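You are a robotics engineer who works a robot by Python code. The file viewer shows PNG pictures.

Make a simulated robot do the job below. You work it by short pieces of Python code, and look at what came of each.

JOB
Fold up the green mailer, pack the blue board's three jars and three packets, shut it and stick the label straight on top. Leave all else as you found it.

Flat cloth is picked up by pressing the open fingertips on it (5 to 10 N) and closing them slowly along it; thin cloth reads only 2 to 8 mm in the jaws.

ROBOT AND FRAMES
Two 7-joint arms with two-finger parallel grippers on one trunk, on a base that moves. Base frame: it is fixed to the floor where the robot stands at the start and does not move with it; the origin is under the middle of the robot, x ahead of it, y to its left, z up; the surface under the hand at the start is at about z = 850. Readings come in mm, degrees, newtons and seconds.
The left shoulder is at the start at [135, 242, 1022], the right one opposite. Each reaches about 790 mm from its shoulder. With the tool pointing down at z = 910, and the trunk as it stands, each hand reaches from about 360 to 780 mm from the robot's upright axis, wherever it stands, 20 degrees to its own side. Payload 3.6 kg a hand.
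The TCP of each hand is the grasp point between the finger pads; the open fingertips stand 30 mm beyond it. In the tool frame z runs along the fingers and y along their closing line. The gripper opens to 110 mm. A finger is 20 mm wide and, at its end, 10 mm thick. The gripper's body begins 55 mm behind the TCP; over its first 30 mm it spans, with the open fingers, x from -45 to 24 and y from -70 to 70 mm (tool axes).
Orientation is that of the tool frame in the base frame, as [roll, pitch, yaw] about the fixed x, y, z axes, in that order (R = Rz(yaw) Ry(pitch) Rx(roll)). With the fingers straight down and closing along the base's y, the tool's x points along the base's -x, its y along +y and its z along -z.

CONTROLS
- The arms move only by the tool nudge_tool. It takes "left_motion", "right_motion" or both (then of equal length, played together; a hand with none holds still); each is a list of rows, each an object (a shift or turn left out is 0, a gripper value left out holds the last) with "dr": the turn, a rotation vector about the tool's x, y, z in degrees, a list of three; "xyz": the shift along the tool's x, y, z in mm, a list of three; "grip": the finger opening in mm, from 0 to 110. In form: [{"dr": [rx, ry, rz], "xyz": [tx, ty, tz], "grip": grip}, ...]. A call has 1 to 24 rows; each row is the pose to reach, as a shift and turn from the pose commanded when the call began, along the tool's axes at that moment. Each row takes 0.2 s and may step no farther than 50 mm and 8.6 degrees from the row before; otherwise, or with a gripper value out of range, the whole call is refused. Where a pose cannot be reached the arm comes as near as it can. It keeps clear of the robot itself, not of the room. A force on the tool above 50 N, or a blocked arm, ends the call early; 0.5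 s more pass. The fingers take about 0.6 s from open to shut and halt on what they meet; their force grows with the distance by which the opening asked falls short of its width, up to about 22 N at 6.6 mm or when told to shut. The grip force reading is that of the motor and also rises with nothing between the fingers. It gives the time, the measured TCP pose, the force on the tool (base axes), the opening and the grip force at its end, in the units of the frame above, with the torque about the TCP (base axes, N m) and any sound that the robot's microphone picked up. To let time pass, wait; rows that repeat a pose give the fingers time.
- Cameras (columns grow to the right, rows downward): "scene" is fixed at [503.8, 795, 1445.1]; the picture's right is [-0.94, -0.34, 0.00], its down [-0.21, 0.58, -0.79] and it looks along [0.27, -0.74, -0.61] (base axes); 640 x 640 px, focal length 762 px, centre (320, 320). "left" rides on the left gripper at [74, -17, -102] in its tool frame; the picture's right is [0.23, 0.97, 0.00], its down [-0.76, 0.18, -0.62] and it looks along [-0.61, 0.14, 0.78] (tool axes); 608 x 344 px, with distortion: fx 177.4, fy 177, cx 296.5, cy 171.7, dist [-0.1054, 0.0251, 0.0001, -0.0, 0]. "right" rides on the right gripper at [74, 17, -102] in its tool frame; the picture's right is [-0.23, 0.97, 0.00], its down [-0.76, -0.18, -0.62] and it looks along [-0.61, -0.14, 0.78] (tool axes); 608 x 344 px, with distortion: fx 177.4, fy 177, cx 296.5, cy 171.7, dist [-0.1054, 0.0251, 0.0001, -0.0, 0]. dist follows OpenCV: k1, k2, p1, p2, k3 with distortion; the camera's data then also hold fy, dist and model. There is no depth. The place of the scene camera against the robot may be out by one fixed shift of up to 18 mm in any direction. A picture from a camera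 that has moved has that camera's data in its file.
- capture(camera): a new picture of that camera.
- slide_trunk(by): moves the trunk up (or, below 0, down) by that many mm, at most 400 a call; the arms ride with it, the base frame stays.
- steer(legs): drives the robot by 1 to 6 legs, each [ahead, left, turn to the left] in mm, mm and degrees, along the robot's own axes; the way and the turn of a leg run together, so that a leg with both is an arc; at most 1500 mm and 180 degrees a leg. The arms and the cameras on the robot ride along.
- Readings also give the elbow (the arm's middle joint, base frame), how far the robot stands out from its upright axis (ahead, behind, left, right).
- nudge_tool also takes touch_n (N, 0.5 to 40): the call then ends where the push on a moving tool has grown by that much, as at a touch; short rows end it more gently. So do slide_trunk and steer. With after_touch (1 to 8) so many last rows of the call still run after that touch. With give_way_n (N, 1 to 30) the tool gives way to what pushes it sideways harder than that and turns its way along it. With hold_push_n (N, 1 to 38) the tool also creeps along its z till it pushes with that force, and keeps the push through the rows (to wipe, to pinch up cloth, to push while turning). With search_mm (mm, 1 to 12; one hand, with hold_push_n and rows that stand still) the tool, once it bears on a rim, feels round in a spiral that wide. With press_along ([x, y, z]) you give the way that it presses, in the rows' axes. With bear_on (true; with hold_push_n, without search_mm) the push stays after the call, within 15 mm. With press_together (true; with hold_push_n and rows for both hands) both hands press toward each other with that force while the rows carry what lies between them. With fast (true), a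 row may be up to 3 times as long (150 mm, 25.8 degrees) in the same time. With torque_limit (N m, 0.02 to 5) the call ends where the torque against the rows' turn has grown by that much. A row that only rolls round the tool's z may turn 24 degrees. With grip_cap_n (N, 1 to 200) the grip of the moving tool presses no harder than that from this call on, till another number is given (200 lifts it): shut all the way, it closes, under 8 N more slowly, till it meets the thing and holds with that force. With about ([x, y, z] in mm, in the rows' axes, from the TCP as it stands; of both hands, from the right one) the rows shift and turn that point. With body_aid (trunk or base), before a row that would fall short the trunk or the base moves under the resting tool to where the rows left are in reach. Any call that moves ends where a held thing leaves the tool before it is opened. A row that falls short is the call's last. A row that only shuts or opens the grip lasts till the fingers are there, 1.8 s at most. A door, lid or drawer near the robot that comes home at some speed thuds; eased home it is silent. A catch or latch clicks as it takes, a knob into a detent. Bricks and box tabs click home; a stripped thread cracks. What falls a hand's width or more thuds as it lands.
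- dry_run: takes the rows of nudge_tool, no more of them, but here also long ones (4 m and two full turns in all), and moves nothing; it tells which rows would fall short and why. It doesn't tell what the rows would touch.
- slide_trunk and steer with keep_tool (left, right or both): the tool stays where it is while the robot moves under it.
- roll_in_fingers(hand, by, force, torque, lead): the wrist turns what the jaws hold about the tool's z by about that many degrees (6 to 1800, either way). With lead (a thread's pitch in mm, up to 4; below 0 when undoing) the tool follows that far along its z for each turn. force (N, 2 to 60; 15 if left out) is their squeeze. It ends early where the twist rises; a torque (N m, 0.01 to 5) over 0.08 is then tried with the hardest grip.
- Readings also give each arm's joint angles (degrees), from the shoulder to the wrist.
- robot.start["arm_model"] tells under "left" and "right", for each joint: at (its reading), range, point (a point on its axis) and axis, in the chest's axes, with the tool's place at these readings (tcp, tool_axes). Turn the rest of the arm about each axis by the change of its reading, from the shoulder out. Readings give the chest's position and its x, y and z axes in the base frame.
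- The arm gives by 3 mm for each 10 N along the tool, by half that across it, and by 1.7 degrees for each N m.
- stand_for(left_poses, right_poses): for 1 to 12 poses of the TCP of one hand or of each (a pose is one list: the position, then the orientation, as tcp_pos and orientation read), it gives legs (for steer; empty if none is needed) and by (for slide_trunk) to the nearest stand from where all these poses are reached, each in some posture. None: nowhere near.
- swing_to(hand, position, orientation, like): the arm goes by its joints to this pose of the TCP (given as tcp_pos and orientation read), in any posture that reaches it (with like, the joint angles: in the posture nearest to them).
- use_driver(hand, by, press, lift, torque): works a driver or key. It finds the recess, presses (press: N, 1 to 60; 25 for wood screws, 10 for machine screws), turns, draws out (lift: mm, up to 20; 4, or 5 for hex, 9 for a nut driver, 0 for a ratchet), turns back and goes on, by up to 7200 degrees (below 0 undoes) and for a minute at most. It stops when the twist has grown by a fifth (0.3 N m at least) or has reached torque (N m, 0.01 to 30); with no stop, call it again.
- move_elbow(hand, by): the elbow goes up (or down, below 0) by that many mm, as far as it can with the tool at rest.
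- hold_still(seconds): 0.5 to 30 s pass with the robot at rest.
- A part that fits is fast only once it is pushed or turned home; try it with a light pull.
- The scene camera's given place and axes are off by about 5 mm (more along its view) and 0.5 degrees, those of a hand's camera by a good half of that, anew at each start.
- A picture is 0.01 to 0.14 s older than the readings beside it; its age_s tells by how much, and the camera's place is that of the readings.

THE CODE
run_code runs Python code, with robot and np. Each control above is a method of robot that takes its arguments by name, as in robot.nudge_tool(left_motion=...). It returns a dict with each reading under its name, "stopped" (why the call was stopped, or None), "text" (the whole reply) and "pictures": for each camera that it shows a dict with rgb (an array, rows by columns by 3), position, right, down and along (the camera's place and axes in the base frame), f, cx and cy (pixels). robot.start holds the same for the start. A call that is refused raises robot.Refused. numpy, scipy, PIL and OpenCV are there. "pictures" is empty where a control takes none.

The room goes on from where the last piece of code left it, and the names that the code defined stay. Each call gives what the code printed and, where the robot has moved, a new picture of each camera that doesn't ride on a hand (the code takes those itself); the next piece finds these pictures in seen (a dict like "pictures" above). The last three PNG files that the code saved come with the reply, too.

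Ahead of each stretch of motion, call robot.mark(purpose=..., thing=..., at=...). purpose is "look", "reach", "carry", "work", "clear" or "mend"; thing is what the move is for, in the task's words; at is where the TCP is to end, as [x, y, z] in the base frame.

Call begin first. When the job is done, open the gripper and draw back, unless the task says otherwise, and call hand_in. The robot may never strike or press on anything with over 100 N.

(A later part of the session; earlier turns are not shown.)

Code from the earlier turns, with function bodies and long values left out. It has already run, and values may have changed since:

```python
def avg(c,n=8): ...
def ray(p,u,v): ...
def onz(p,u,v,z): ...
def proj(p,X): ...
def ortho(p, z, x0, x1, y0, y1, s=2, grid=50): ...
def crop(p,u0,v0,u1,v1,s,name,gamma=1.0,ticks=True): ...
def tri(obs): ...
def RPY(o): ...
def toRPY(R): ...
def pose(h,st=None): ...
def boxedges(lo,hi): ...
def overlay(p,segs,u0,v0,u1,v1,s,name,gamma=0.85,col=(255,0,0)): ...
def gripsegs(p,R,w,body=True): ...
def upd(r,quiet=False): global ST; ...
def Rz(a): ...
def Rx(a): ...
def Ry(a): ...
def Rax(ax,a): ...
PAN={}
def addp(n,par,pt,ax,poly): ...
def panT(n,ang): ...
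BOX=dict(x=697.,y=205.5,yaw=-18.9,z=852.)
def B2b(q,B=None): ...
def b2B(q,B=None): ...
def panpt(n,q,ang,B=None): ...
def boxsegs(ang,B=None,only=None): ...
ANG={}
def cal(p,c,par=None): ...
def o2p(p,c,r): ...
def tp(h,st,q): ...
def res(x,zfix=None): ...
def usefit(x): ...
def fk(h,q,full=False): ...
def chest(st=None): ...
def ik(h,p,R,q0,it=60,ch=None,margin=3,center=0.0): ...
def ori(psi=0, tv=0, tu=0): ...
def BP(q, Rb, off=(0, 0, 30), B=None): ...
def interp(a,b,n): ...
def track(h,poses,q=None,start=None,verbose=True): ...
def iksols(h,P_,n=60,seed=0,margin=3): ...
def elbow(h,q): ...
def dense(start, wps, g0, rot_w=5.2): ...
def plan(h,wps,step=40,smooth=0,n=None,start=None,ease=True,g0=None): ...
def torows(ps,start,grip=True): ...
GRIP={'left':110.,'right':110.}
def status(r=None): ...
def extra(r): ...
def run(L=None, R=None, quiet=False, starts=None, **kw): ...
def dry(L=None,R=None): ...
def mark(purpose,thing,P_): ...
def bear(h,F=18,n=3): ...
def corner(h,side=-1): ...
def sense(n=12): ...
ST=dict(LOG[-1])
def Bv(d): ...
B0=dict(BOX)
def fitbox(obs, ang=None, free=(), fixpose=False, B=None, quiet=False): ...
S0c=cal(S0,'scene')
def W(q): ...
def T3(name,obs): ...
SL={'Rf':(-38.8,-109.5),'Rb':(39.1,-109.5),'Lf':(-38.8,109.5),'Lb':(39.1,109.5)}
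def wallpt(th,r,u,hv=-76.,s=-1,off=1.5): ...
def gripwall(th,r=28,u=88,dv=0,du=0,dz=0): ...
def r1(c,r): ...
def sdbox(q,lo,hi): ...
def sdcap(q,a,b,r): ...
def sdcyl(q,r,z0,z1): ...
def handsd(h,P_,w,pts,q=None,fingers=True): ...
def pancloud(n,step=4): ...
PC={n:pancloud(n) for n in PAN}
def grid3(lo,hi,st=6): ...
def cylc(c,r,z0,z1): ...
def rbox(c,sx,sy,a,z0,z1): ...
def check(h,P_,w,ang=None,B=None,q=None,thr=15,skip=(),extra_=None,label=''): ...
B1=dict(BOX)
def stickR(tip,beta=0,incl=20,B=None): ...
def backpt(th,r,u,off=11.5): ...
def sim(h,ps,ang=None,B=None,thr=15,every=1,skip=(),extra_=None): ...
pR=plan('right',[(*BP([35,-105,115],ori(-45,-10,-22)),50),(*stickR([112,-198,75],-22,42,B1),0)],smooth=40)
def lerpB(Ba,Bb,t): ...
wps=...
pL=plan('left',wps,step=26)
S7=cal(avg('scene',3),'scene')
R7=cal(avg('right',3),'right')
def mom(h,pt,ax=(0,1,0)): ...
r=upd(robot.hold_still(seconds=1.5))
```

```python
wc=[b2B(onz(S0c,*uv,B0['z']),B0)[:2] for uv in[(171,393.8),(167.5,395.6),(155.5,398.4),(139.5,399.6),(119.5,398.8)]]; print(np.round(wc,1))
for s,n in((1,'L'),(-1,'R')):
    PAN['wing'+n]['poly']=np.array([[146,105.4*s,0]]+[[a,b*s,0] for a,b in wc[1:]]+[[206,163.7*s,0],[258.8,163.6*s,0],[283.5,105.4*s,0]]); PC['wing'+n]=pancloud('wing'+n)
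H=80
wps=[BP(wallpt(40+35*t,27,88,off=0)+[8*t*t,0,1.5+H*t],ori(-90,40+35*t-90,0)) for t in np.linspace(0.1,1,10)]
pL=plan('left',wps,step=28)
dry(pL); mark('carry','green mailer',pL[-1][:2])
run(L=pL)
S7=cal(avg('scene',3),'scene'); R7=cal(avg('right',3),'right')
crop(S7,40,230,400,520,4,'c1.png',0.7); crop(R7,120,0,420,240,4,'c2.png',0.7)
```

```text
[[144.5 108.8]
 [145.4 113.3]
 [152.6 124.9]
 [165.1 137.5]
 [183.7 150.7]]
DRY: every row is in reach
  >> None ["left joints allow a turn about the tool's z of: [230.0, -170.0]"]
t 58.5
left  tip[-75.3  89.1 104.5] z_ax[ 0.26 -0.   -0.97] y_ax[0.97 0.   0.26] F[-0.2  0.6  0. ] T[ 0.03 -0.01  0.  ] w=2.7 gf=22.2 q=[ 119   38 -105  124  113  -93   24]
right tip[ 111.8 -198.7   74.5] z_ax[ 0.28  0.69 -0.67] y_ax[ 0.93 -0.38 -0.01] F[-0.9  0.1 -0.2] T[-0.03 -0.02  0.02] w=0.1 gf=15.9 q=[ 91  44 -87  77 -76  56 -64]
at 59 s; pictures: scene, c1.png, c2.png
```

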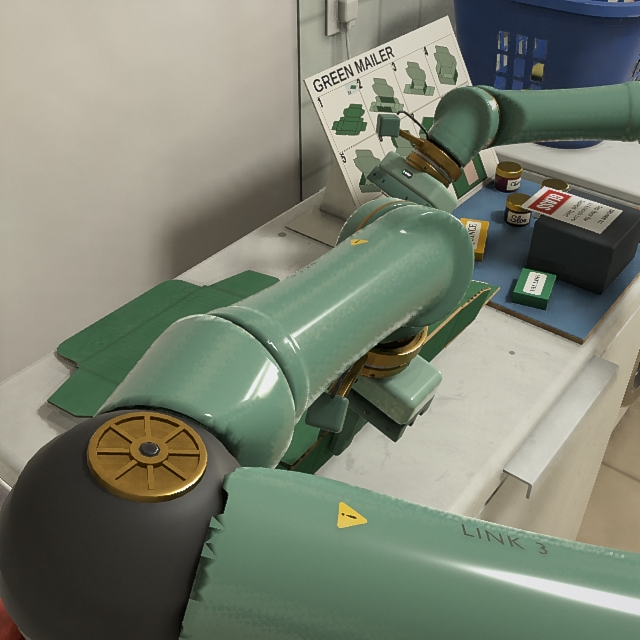

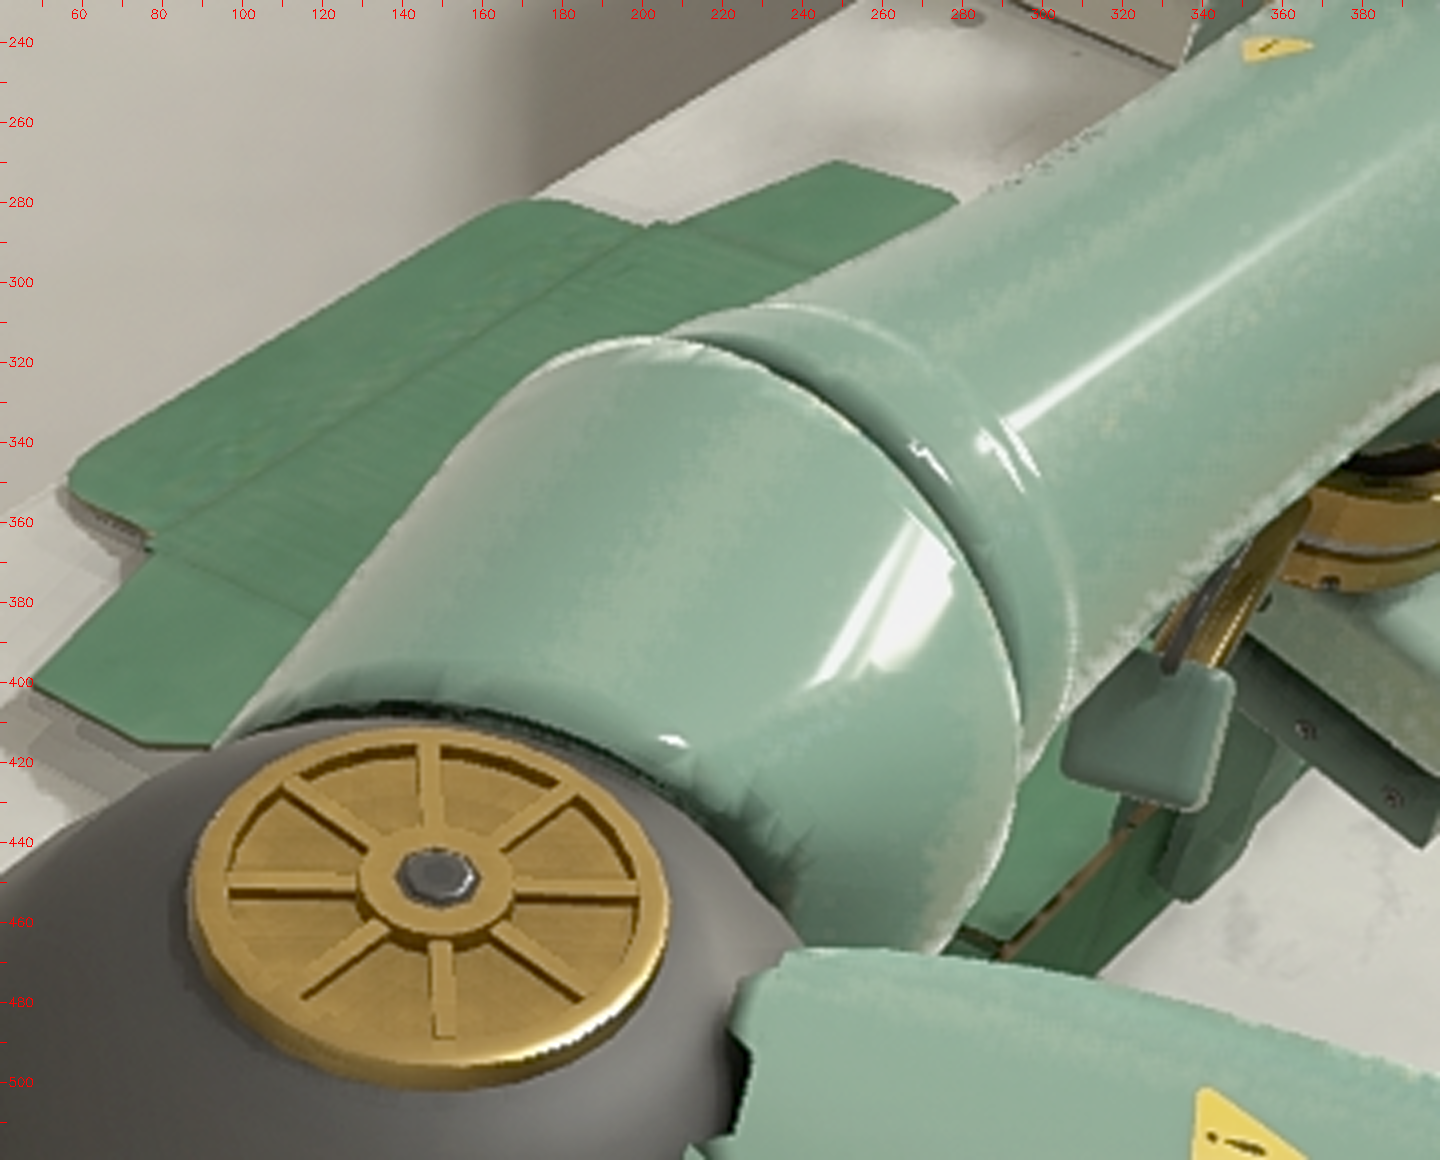

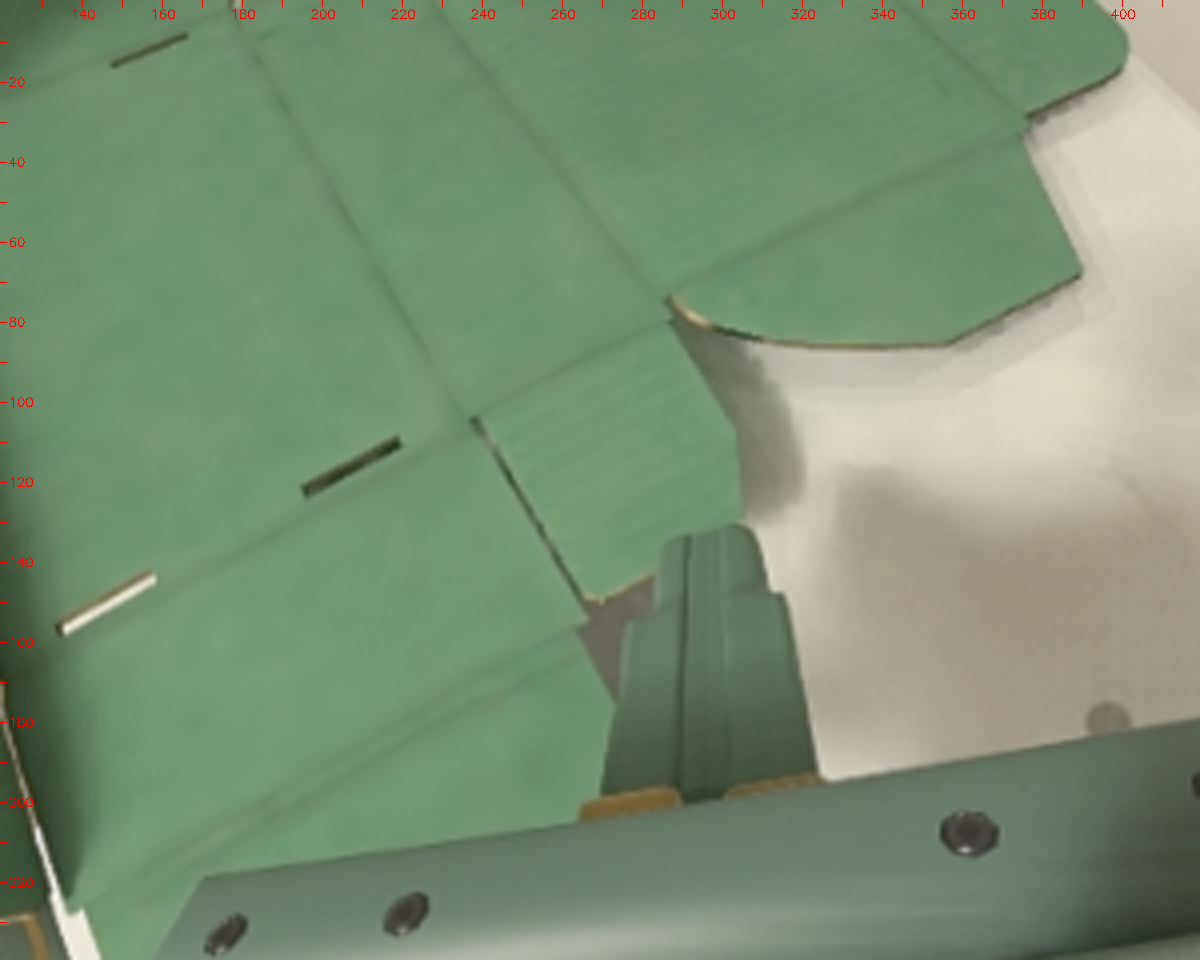

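```python
def panT(n,ang):
    P_=PAN[n]
    if P_['par'] is None:
        Rr=Rx(ang.get('roll',0))@Ry(ang.get('pitch',0)); c=np.array([-76.,0,0])
        return Rr,c-Rr@c+np.array([0,0,ang.get('dz',0.)])
    Rp,tp_=panT(P_['par'],ang); Rr=Rax(P_['ax'],ang.get(n,0))
    return Rp@Rr, Rp@(P_['pt']-Rr@P_['pt'])+tp_
def cp_(u0,v0,s): return lambda c,r:(u0+c/s-.5,v0+r/s-.5)
a=cp_(120,0,4); b=cp_(40,230,4)
obs=[(R7,'base',SL['Rf'],a(107,604)),(R7,'base',SL['Rb'],a(352,467)),(R7,'base',SL['Lb'],a(150,51)),(R7,'base',(76,-113.3),a(474,417)),(R7,'lid',(143.7,-105.8),a(668,296)),
(R7,'wingR',(258.8,-163.6),a(1083,272)),(R7,'wingR',(206,-163.7),a(948,341)),(R7,'lid',(286,-105),a(1028,118)),(R7,'bearR',(137,-157.7),a(736,428)),(R7,'outR',(75,-184.7),a(589,621)),
(S7,'wingR',(258.8,-163.6),b(836,160)),(S7,'wingR',(206,-163.7),b(955,195)),(S7,'wingL',(258.8,163.6),b(32,683)),(S7,'wingL',(206,163.7),b(140,743)),(S7,'lid',(286,105),b(147,545))]
Bn,ang=fitbox(obs,dict(dz=78,pitch=11,front=86),free=('dz','pitch','roll','back','lid','outR'))
for n,q in(('base',(-76,88)),('base',(76,-113)),('back',(143,-112)),('bearR',(137,-157)),('bearR',(123,-183)),('wingR',(165,-137.5)),('wingR',(206,-164)),('lid',(286,-105)),('outR',(75,-184)),('inR',(68,-257)),('inR',(0,-257))): print(n,q,b2B(panpt(n,q,ang,Bn)))
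overlay(R7,boxsegs(ang,Bn),0,0,608,260,2.4,'c2.png',0.7); ANGt,Bt=ang,Bn
```

```text
{'x': 689.9, 'y': 257.5, 'yaw': -18.3, 'z': 852.6} {'dz': 79.6, 'pitch': 12.5, 'roll': 0.2, 'back': 2.4, 'lid': 0.9, 'outR': -3.5} res [ 0.5 -1.2  0.7 -0.3 -0.1 -0.3  0.4 -0.1 -0.9 -0.  -0.8 -0.8 -0.6 -0.5 -0.1  0.6 -0.   0.3  0.3 -0.1  0.6 -0.1 -0.2 -0.5  0.1 -0.3  1.6  0.2  0.3 -0.3]
base (-76, 88) [-72.4   90.37  79.83]
base (76, -113) [  77.89 -109.11   46.28]
back (143, -112) [ 143.83 -107.44   34.48]
bearR (137, -157) [ 138.36 -152.5    35.41]
bearR (123, -183) [ 124.83 -178.64   37.81]
wingR (165, -137.5) [ 165.79 -132.73   30.86]
wingR (206, -164) [ 206.51 -158.82   24.2 ]
lid (286, -105) [284.9  -99.03  11.51]
outR (75, -184) [  76.67 -179.98   42.12]
inR (68, -257) [  69.56 -252.91   39.07]
inR (0, -257) [   3.19 -253.58   53.84]
at 59 s; pictures: c2.png
```

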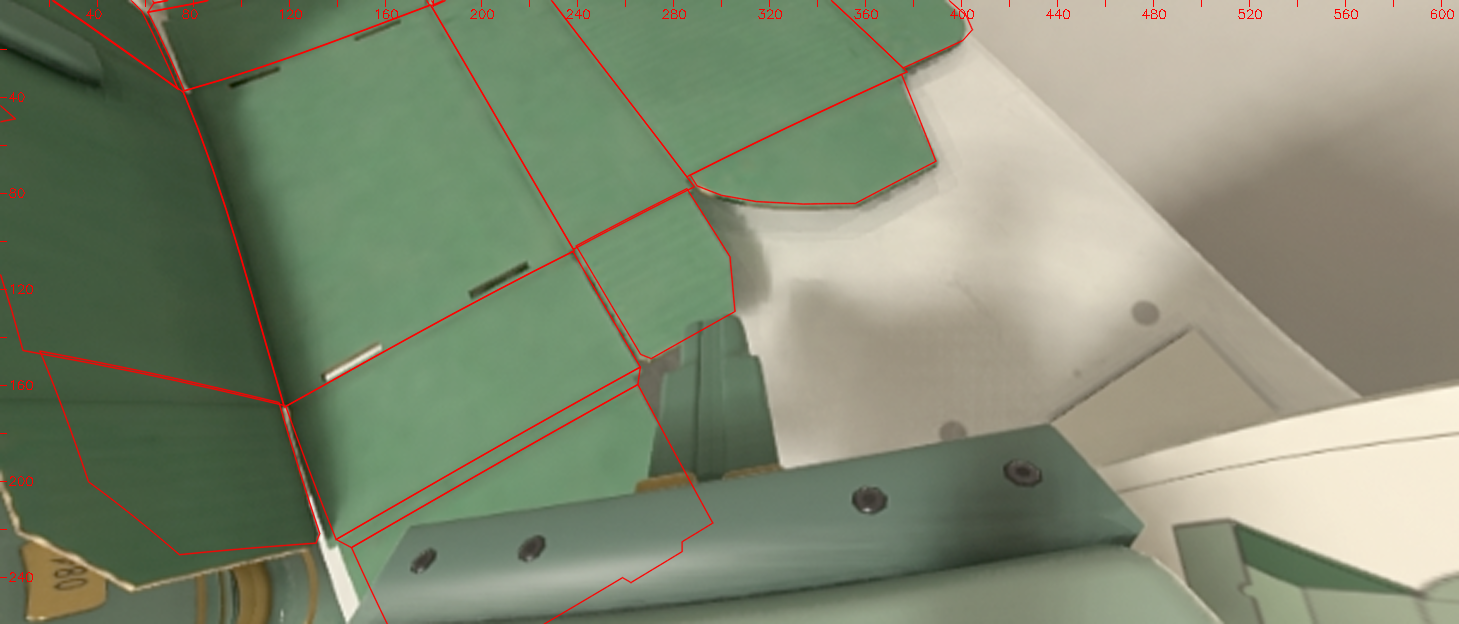

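```python
ANGt['front']=62.5
pR=plan('right',[stickR([150,-160,62],-14,44),stickR([156,-148,34],-10,44),stickR([154,-132,14],-8,42),stickR([144,-92,9],-6,35)],step=18,smooth=6)
sim('right',pR,ANGt,Bt,thr=12); dry(R=pR)
```

```text
r0 e=0 
r1 e=0 
r2 e=0 
r3 e=0 
r4 e=0 bearR/fing:6
r5 e=0 bearR/fing:4 wingR/fing:7
r6 e=0 bearR/fing:-3 wingR/fing:3 table/fing:12
r7 e=0 bearR/fing:-7 wingR/fing:0 inR/body:6 stripR/body:7 table/fing:7 bearR/brack:9 bearR/body:11 back/fing:12 outR/body:12
r8 e=0 bearR/fing:-7 wingR/fing:-4 bearR/body:-1 outR/body:0 stripR/body:0 bearR/brack:2 back/fing:4 inR/body:4 table/fing:6 lid/fing:8
r9 e=0 bearR/fing:-7 bearR/body:-4 wingR/fing:-4 outR/body:-3 back/fing:0 bearR/brack:1 stripR/body:1 table/fing:4 inR/body:5 lid/fing:5 bearR/bump:9
DRY: every row is in reach
at 59 s; pictures: scene
```

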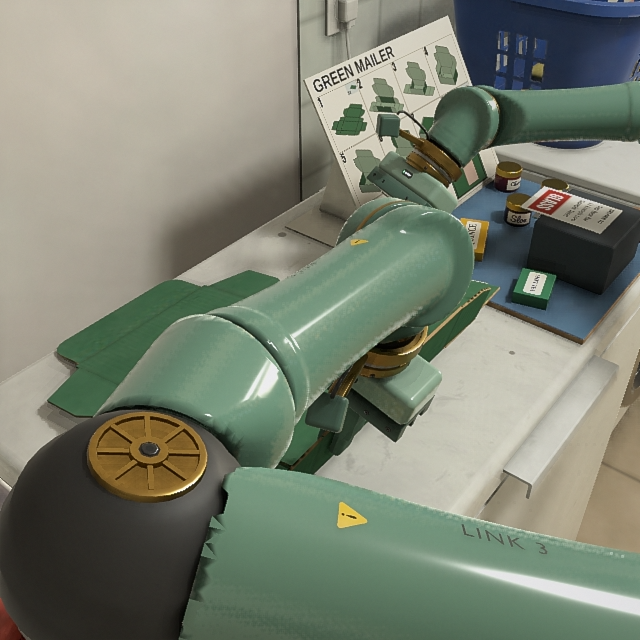

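```python
pR=plan('right',[stickR([152,-162,64],-12,44),stickR([160,-150,36],-8,44),stickR([160,-136,13],-6,42),stickR([157,-104,9],-5,34)],step=18,smooth=6)
sim('right',pR,ANGt,Bt,thr=14); dry(R=pR)
```

```text
r0 e=0 
r1 e=0 
r2 e=0 
r3 e=0 
r4 e=0 bearR/fing:10
r5 e=0 wingR/fing:6 bearR/fing:10
r6 e=0 wingR/fing:2 bearR/fing:4 table/fing:11
r7 e=1 wingR/fing:-1 bearR/fing:2 table/fing:7 inR/body:12 bearR/brack:14
r8 e=3 wingR/fing:-5 bearR/fing:0 bearR/body:5 table/fing:5 bearR/brack:6 stripR/body:8 outR/body:9 back/fing:10 inR/body:10 lid/fing:13
r9 e=4 wingR/fing:-6 bearR/fing:-1 bearR/body:0 bearR/brack:3 table/fing:4 outR/body:5 stripR/body:5 back/fing:8 inR/body:9 lid/fing:10
DRY: right hand would fall short: row 9, 10 (row 9: the arm is stretched; short by 13.0 mm and 3.0 degrees; the last pose is in reach with the trunk moved by -100.0 mm; with body_aid the robot looks for a place from which the rows are in reach)
at 59 s; pictures: scene
```

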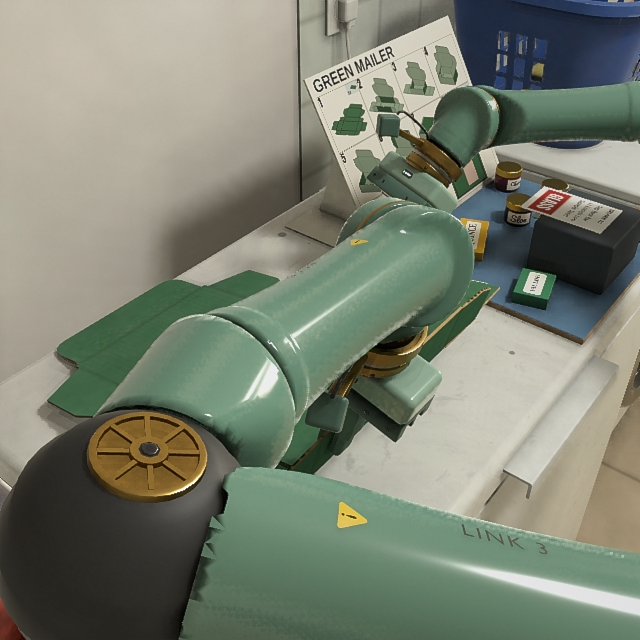

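```python
sh=Bv([-30,0,0]); BOX['x']+=sh[0]; BOX['y']+=sh[1]; Bt=dict(Bt); Bt['x']+=sh[0]; Bt['y']+=sh[1]
pR=plan('right',[stickR([158,-166,68],-12,44),stickR([160,-150,36],-8,44),stickR([160,-136,13],-6,42),stickR([157,-104,9],-5,34)],step=15,smooth=6)
p,R=pose('left'); pL=plan('left',[(p+sh,R)],n=3)
sim('right',pR,ANGt,Bt,thr=10); dry(pL,pR)
mark('reach','green mailer',pR[-1][:2])
run(L=pL,R=pR)
print(W(ST['right_elbow']))
R7=cal(avg('right',3),'right'); overlay(R7,boxsegs(ANGt,Bt),100,0,500,240,3,'c2.png',0.7)
```

```text
r0 e=0 
r1 e=0 
r2 e=0 
r3 e=0 
r4 e=0 
r5 e=0 
r6 e=0 wingR/fing:10
r7 e=0 wingR/fing:2 bearR/fing:5
r8 e=0 wingR/fing:1 bearR/fing:3 table/fing:9
r9 e=0 wingR/fing:-1 bearR/fing:1 table/fing:6
r10 e=0 wingR/fing:-5 bearR/fing:0 bearR/body:4 bearR/brack:5 table/fing:5 outR/body:8 stripR/body:8 inR/body:10
r11 e=0 wingR/fing:-6 bearR/fing:-1 bearR/body:0 bearR/brack:3 table/fing:4 outR/body:5 stripR/body:5 back/fing:8 inR/body:9
DRY: every row is in reach
  >> None ["left joints allow a turn about the tool's z of: [230.0, -150.0]", "right joints allow a turn about the tool's z of: [290.0, -70.0]"]
t 61.3
left  tip[-77.1  91.4 104.9] z_ax[ 0.25  0.01 -0.97] y_ax[ 0.97 -0.    0.25] F[-5.4  6.1  0.6] T[0.31 0.26 0.11] w=2.8 gf=22.0 q=[ 121   38 -106  130  114  -93   29]
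right tip[ 157.9 -106.5    9.1] z_ax[ 0.07  0.82 -0.56] y_ax[ 1.   -0.09 -0.  ] F[ 5.8 -5.  -0.8] T[-0.    0.04  0.04] w=0.1 gf=15.5 q=[  82   21  -81   44  -67   72 -104]
[-189.4 -330.2  194.5]
at 61 s; pictures: scene, c2.png
```

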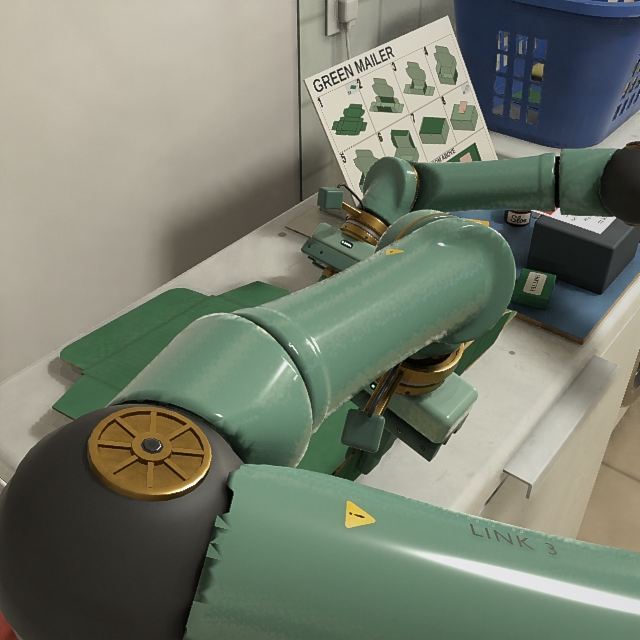

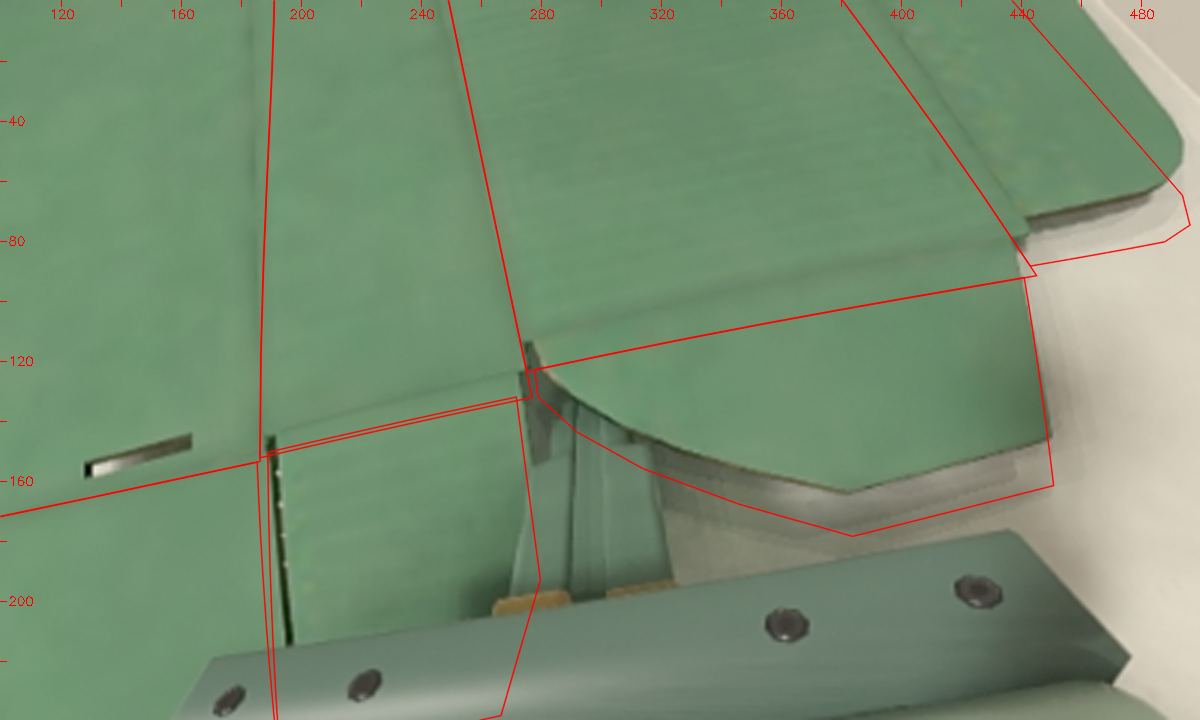

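```python
pR=plan('right',[stickR([158,-110,17],-5,27),stickR([160,-106,26],-5,19),stickR([162,-99,29],-5,17)],n=8,smooth=5)
p,R=pose('left')
wps=[BP(wallpt(75+10*t,27,89,off=0)+[6+0*t,0,80*(1-t)+1.0],ori(-90,75+10*t-90,0)) for t in np.linspace(0.1,1,10)]
pL=plan('left',wps,n=7); pL=[(p,R,0.)]+pL
A2=dict(ANGt); A2.update(dz=0,pitch=-9,back=0,lid=0,front=94)
check('right',pR[-1],0,A2,Bt,ik('right',*pR[-1][:2],ST['right_joint angles'])[0],thr=25); dry(pL,pR)
mark('carry','green mailer',pL[-1][:2])
run(L=pL,R=pR)
print(W(ST['right_elbow']))
R7=cal(avg('right',3),'right'); overlay(R7,boxsegs(A2,Bt),100,0,500,240,3,'c2.png',0.7)
```

```text
wingR/fing:-7 lid/fing:-4 bearR/fing:2 back/fing:5 bearR/body:7 bearR/brack:7 outR/body:15 stripR/body:15 card/wrist:17 inR/body:17 table/bump:19 card/fore:21 table/fing:22 bearR/bump:23
DRY: every row is in reach
  >> None ["left joints allow a turn about the tool's z of: [200.0, -170.0]", "right joints allow a turn about the tool's z of: [300.0, -50.0]"]
t 63.4
left  tip[-71.2  88.3  27.7] z_ax[ 0.09 -0.01 -1.  ] y_ax[1.   0.01 0.09] F[-6.2 10.8  4.1] T[-0.26  0.28  0.32] w=3.0 gf=22.1 q=[ 109   37 -108  121  110  -88   21]
right tip[ 161.6 -101.4   28. ] z_ax[ 0.08  0.95 -0.29] y_ax[ 1.   -0.08  0.01] F[ 6.6 -8.3  0.5] T[-0.05  0.02  0.15] w=0.1 gf=16.3 q=[  77   17  -72   31  -58   82 -123]
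[-189.2 -306.8  173.7]
at 63 s; pictures: scene, c2.png
```

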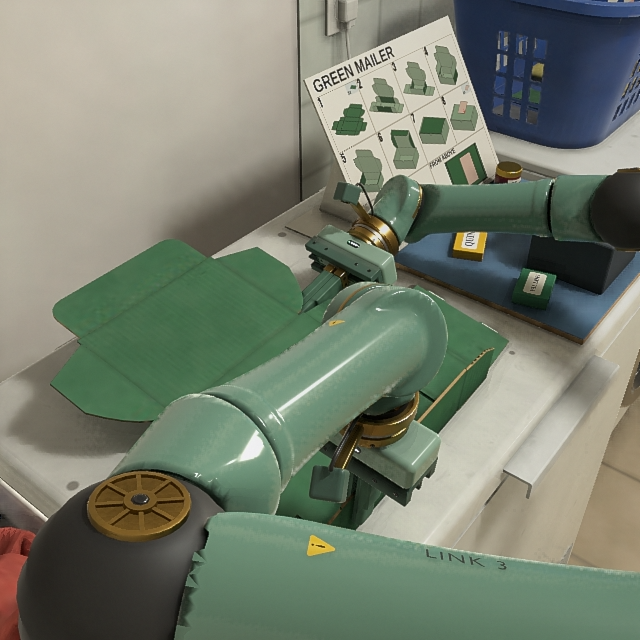

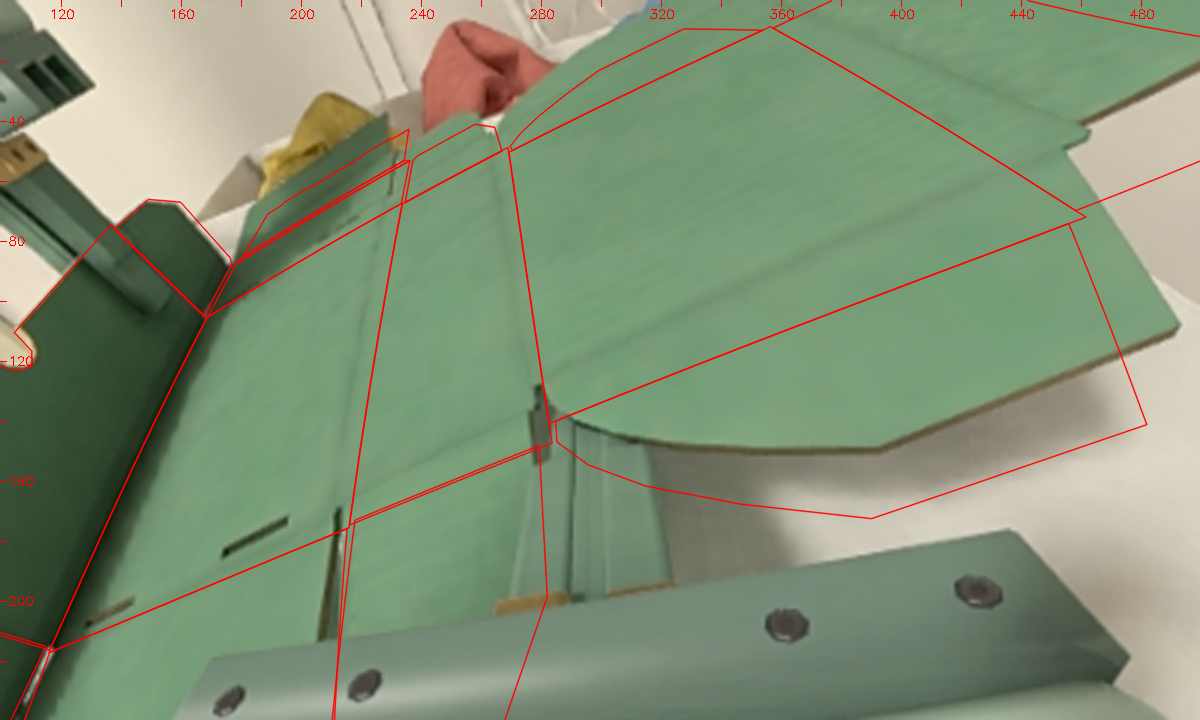

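```python
R7=cal(avg('right',6),'right'); L7=cal(avg('left',4),'left'); S7=cal(avg('scene',4),'scene')
crop(R7,130,0,290,120,8,'c1.png',0.75); crop(R7,240,100,360,220,8,'c2.png',0.7); crop(S7,260,200,420,340,7,'c3.png',0.7)
```

```text
at 63 s; pictures: c1.png, c2.png, c3.png
```

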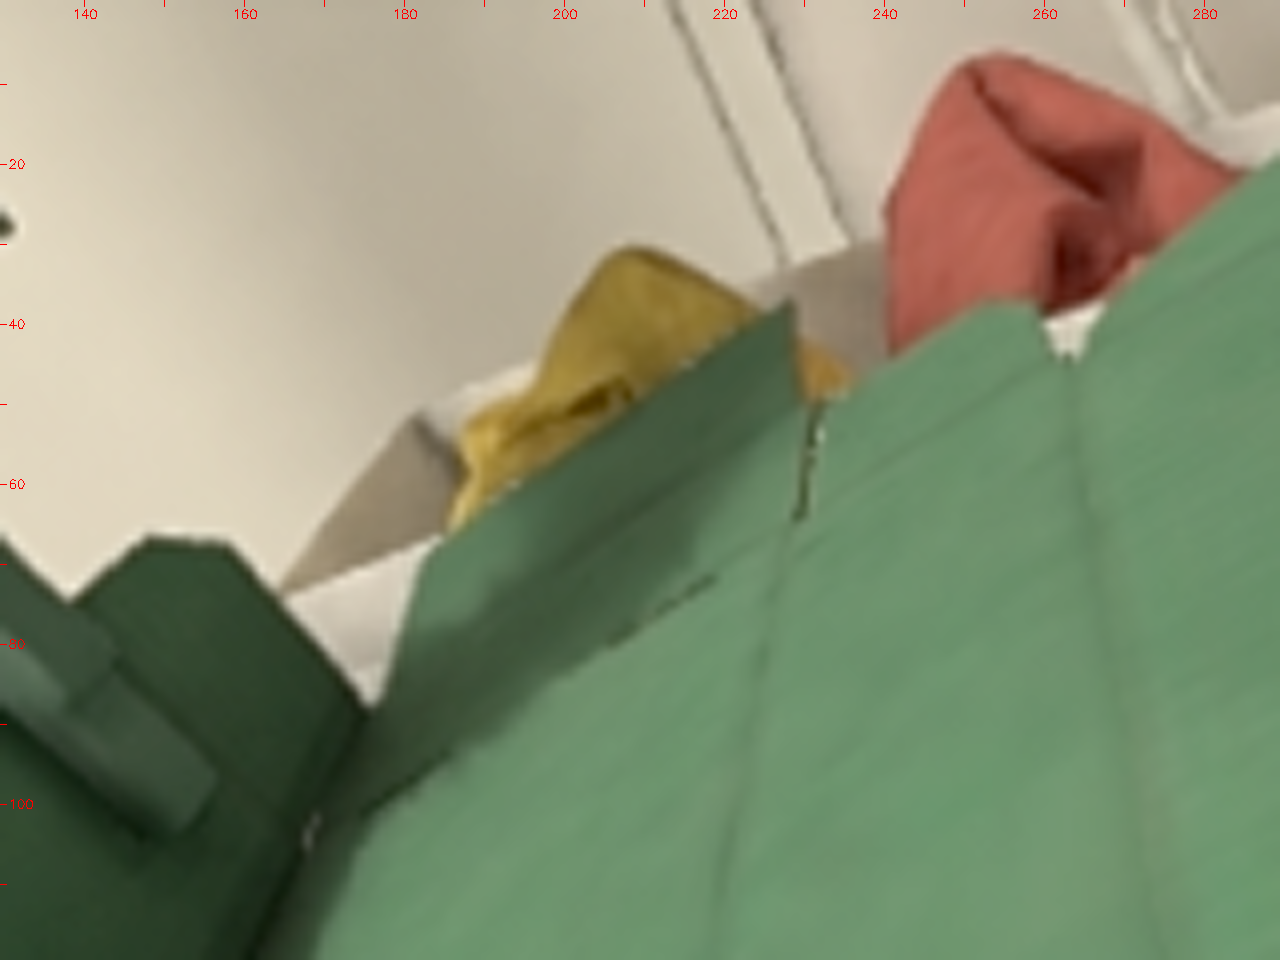

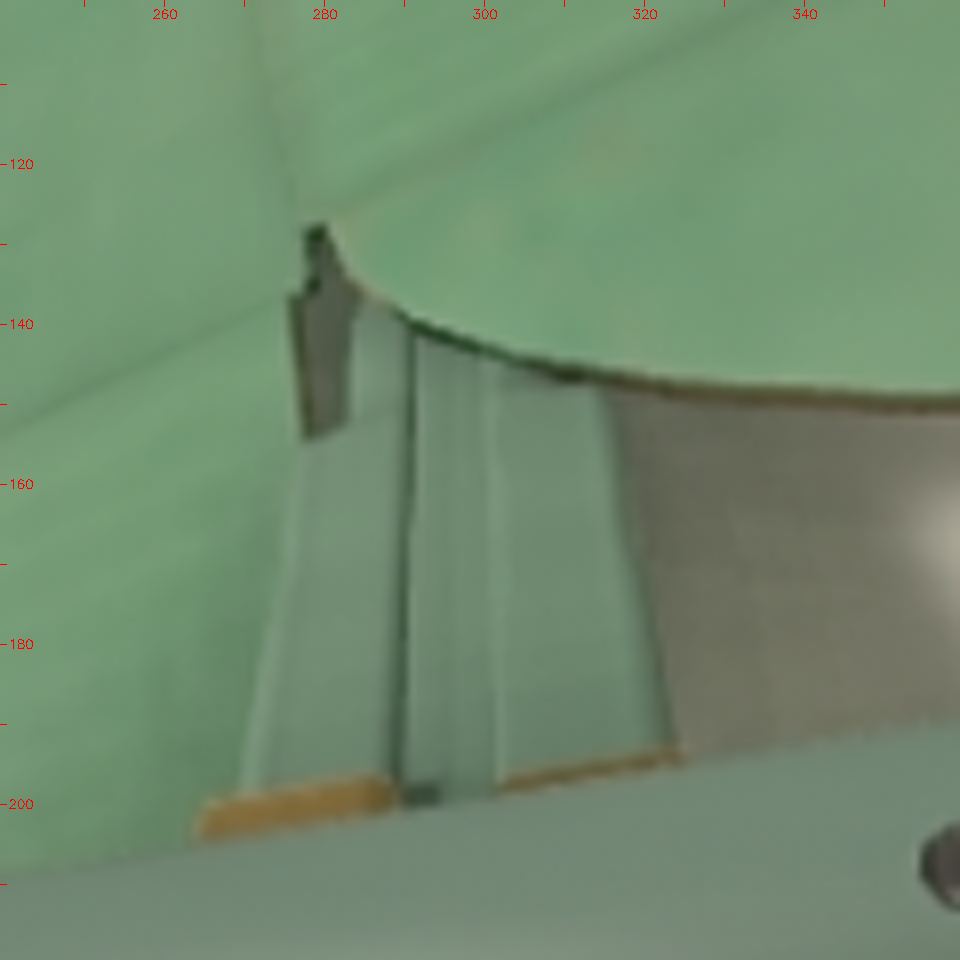

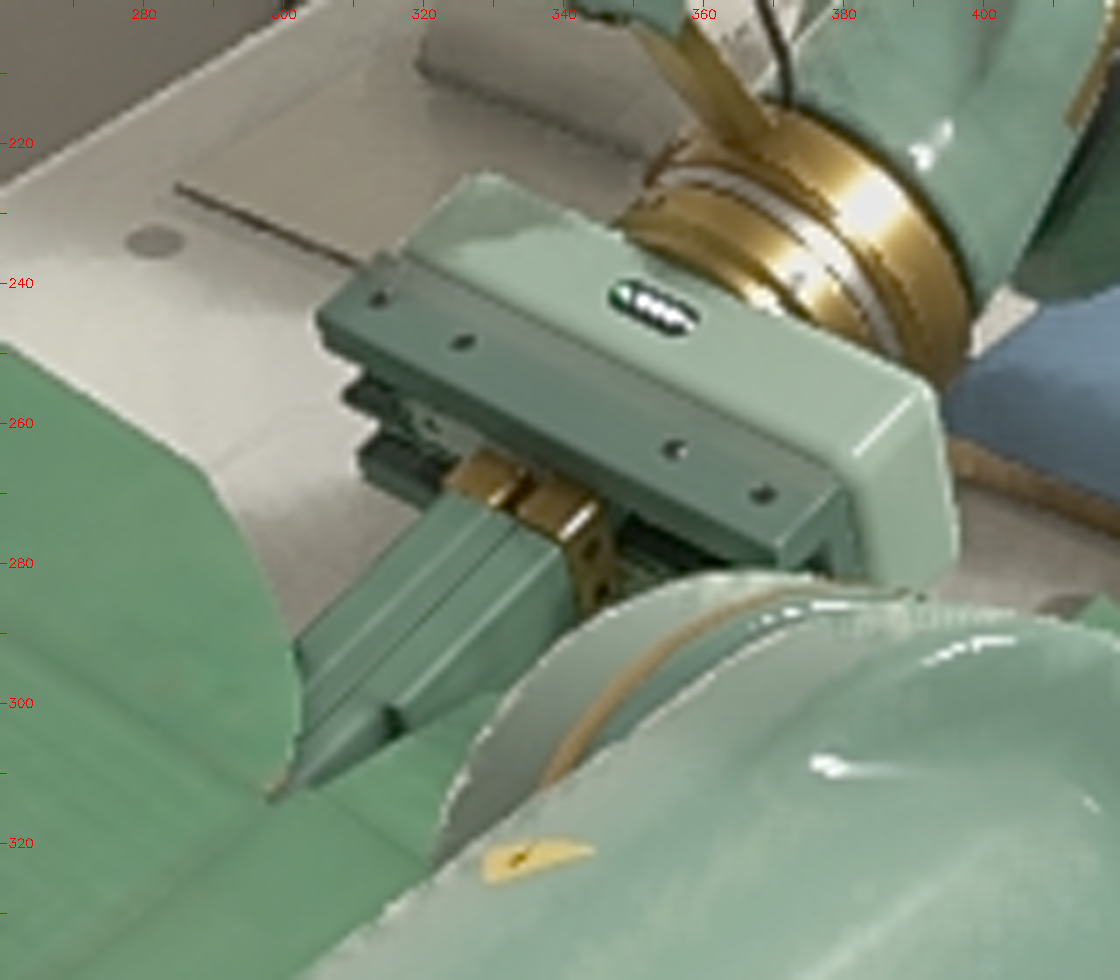

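```python
crop(L7,100,0,608,260,2.6,'c1.png',0.7)
```

```text
at 63 s; pictures: c1.png
```

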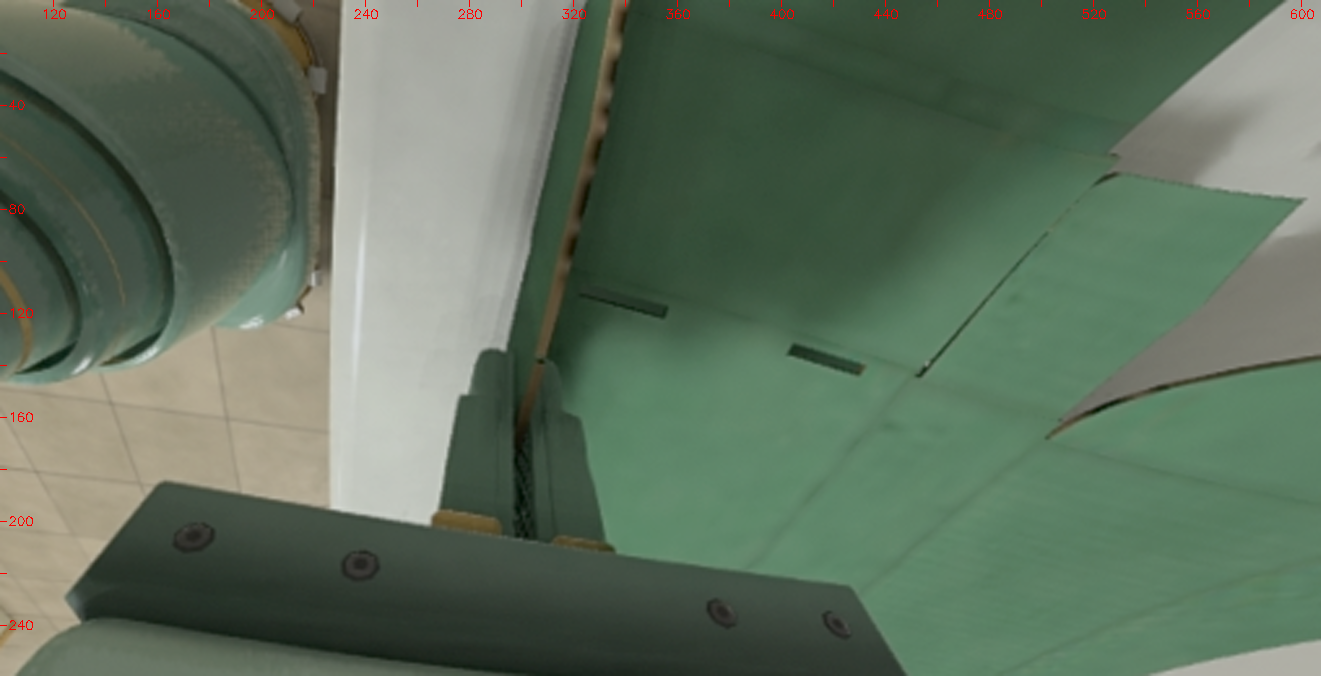

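```python
a=cp_(100,0,3); b=cp_(100,0,2.6); c=cp_(240,100,8); d=cp_(130,0,8)
obs=[(R7,'base',SL['Rb'],a(255,537)),(R7,'base',SL['Rf'],a(110,611)),(R7,'lid',(143.7,-105.8),c(316,226)),(R7,'back',(143.7,-113),c(290,297)),(R7,'wingR',(258.8,-163.6),a(1180,325)),(R7,'wingR',(206,-163.7),a(880,447)),(R7,'lid',(286,-105),a(1088,133)),(R7,'base',(77,-113),a(339,509)),
(R7,'inL',(68,257),d(793,297)),(R7,'inL',(-68,257),d(432,550)),
(L7,'base',SL['Lf'],b(624,304)),(L7,'base',SL['Lb'],b(826,360)),(L7,'base',(76.5,113.3),b(919,376)),(L7,'lid',(143.7,105.8),b(1047,438)),(L7,'bearL',(123.7,183),b(1304,199)),(L7,'outL',(75,184.7),b(1117,155)),(L7,'front',(-142,112.5),b(541,361)),
(S7,'wingL',(258.8,163.6),(51,385)),(S7,'wingR',(258.8,-163.6),(258,246))]
Bt,A2=fitbox(obs,A2,free=('dz','pitch','roll','back','lid','front','outL','wingR'),B=Bt)
p,R=pose('right'); Rb,tb=panT('lid',A2)
def inpan(n,X,ang,B): Rb,tb=panT(n,ang); return (b2B(X,B)-tb)@Rb
for q in([10,9,30],[10,-9,30],[11,15,5],[11,-15,5],[-11,-15,5],[11,15,-20],[11,-15,-45],[-11,-15,-45],[-24,-68,-57],[24,-68,-57]): print(q,inpan('lid',p+R@q,A2,Bt))
print('W of blank',W([Bt['x'],Bt['y'],Bt['z']]),Bt['yaw']-B0['yaw'])
overlay(R7,boxsegs(A2,Bt),100,0,500,240,3,'c2.png',0.7)
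```

```text
{'x': 662.4, 'y': 271.1, 'yaw': -17.1, 'z': 852.6} {'dz': 0.2, 'pitch': -11.5, 'roll': 0.4, 'back': 0.9, 'lid': -0.9, 'front': 99.6, 'outL': 2.3, 'wingR': 1.4} res [ 0.8 -1.1  2.  -1.3 -1.2 -0.5  3.  -3.5 -4.1 -0.1 -3.4 -1.3 -2.3 -0.2  1.6 -3.6  1.3  0.2  1.2  0.1  0.2 -0.2 -0.2  0.9 -0.5  1.7 -0.5  1.  -1.2  1.7  1.
  3.2 -0.1  1.6 -0.8 -3.4  0.6  0.3]
[10, 9, 30] [ 166.36 -110.81  -11.23]
[10, -9, 30] [ 148.81 -108.83   -7.77]
[11, 15, 5] [ 171.3  -134.89   -3.62]
[11, -15, 5] [ 142.04 -131.59    2.15]
[-11, -15, 5] [ 137.27 -138.12  -18.31]
[11, 15, -20] [ 170.17 -158.6     4.21]
[11, -15, -45] [ 139.78 -179.02   17.81]
[-11, -15, -45] [ 135.01 -185.55   -2.65]
[-24, -68, -57] [  79.97 -194.96   -0.79]
[24, -68, -57] [  90.37 -180.71   43.85]
W of blank [-53.5  48.7   0. ] 1.6685003419697075
at 63 s; pictures: c2.png
```

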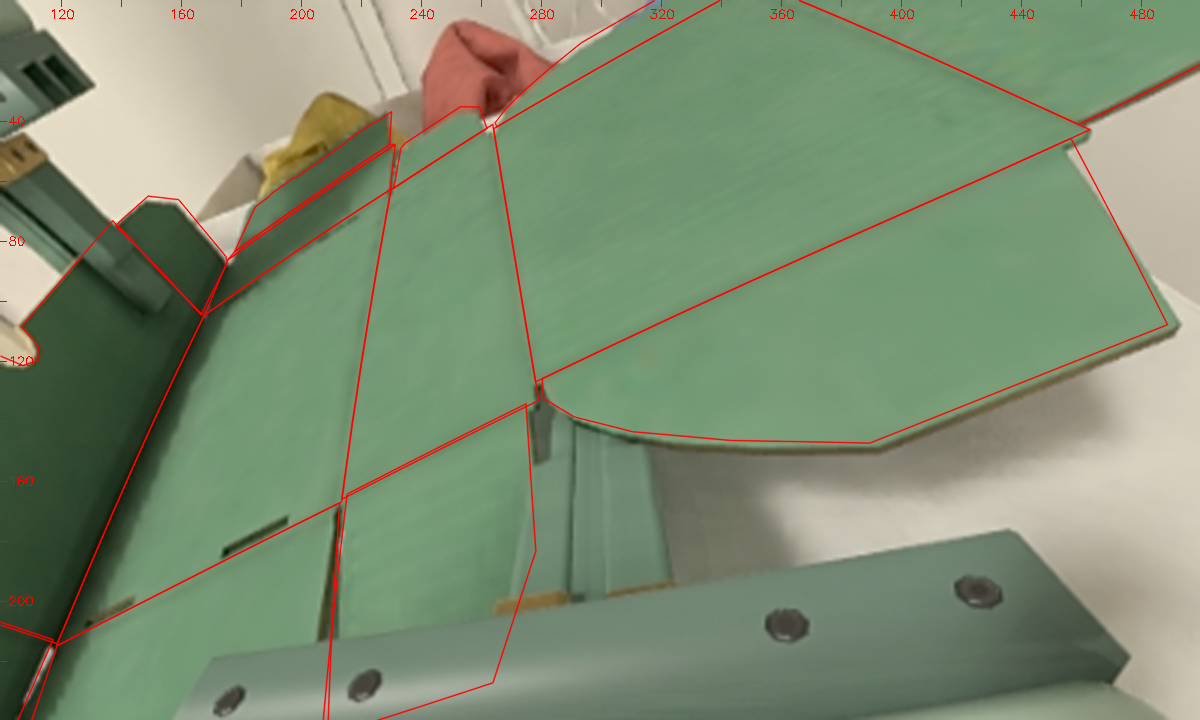

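```python
BOX.update(Bt)
for v0,lean in((8,30),(0,28),(5,33),(-10,22)):
    Hl=BP([v0,-20,10*np.sin(np.radians(lean))],ori(0,-lean,0)); q,e=ik('left',*Hl,[100,30,-100,110,110,-100,110],center=0.15)
    print(v0,lean,np.round(q),round(e))
    for th in(118,126): check('left',Hl,90,{'front':90,'back':th},None,q,thr=14,skip=('base','table'),label=f'  {th}')
```

```text
8 30 [  96.   17. -103.  109.   81.  -98.  130.] 0
  118 tuck/fore:9 tuck/wrist:9
  126 tuck/wrist:-28 tuck/fore:-27 tuck/flange:-9 lid/bump:-7 lid/flange:-6 lid/wrist:7 lid/fore:11 lid/body:13
0 28 [  97.   17. -103.  109.   83.  -98.  129.] 0
  118 tuck/wrist:8 tuck/fore:9
  126 tuck/wrist:-29 tuck/fore:-27 tuck/flange:-10 lid/bump:-5 lid/flange:-4 lid/wrist:10 lid/fore:14
5 33 [  96.   17. -104.  111.   78. -100.  133.] 0
  118 front/body:11
  126 tuck/fore:-19 tuck/wrist:-16 lid/bump:2 tuck/flange:3 lid/flange:6 front/body:11
-10 22 [  97.   18. -101.  108.   90.  -97.  126.] 0
  118 tuck/wrist:-4 tuck/fore:0 tuck/flange:12
  126 tuck/wrist:-42 tuck/fore:-36 tuck/flange:-20 lid/flange:-13 lid/bump:-9 lid/wrist:6 lid/body:10 lid/fore:10
at 63 s; pictures: none, as the robot has not moved
```

```python
Rhl=ori(0,-33,0)
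p,R=pose('right'); pR=[(p+Bv([2.5,-0.5,0.5]),R,None),(p+Bv([5,-1,1]),R,None)]
p,R=pose('left'); 
pL=[(p,R,0.),(p,R,25.)]+plan('left',[(*BP([-70,80,88],ori(-80,-8,0)),40),(*BP([-25,20,92],ori(-35,-22,0)),80),(*BP([2,-20,60],ori(-3,-32,0)),90),(*BP([5,-20,32],Rhl),90)],smooth=22,g0=25)
A3=dict(A2); sim('left',pL[2:],A3,None,thr=8,every=2,skip=('table',)); dry(pL,pR)
mark('reach','green mailer',pL[-1][:2])
run(L=pL,R=pR)
R7=cal(avg('right',3),'right'); overlay(R7,boxsegs(A2,Bt),60,0,500,240,3,'c2.png',0.7)
```

```text
l0 e=0 
l2 e=0 
l4 e=0 
l6 e=0 
l8 e=0 
l10 e=0 
l12 e=0 
l13 e=0 
DRY: every row is in reach
  >> None ["left joints allow a turn about the tool's z of: [310.0, -40.0]", "right joints allow a turn about the tool's z of: [300.0, -50.0]"]
t 67.1
left  tip[  5.1 -23.8  30.9] z_ax[ 0.55  0.   -0.83] y_ax[0.01 1.   0.01] F[-0.1 -0.  -0.1] T[-0.01 -0.01 -0.02] w=90.5 gf=0.1 q=[ 114   12 -118  112   82  -84  136]
right tip[ 158.  -109.    29.8] z_ax[ 0.1   0.95 -0.29] y_ax[ 0.99 -0.11  0.  ] F[-0.1 -0.3 -0.1] T[0.01 0.01 0.  ] w=0.1 gf=15.8 q=[  78   15  -72   27  -58   84 -124]
at 67 s; pictures: scene, c2.png
```

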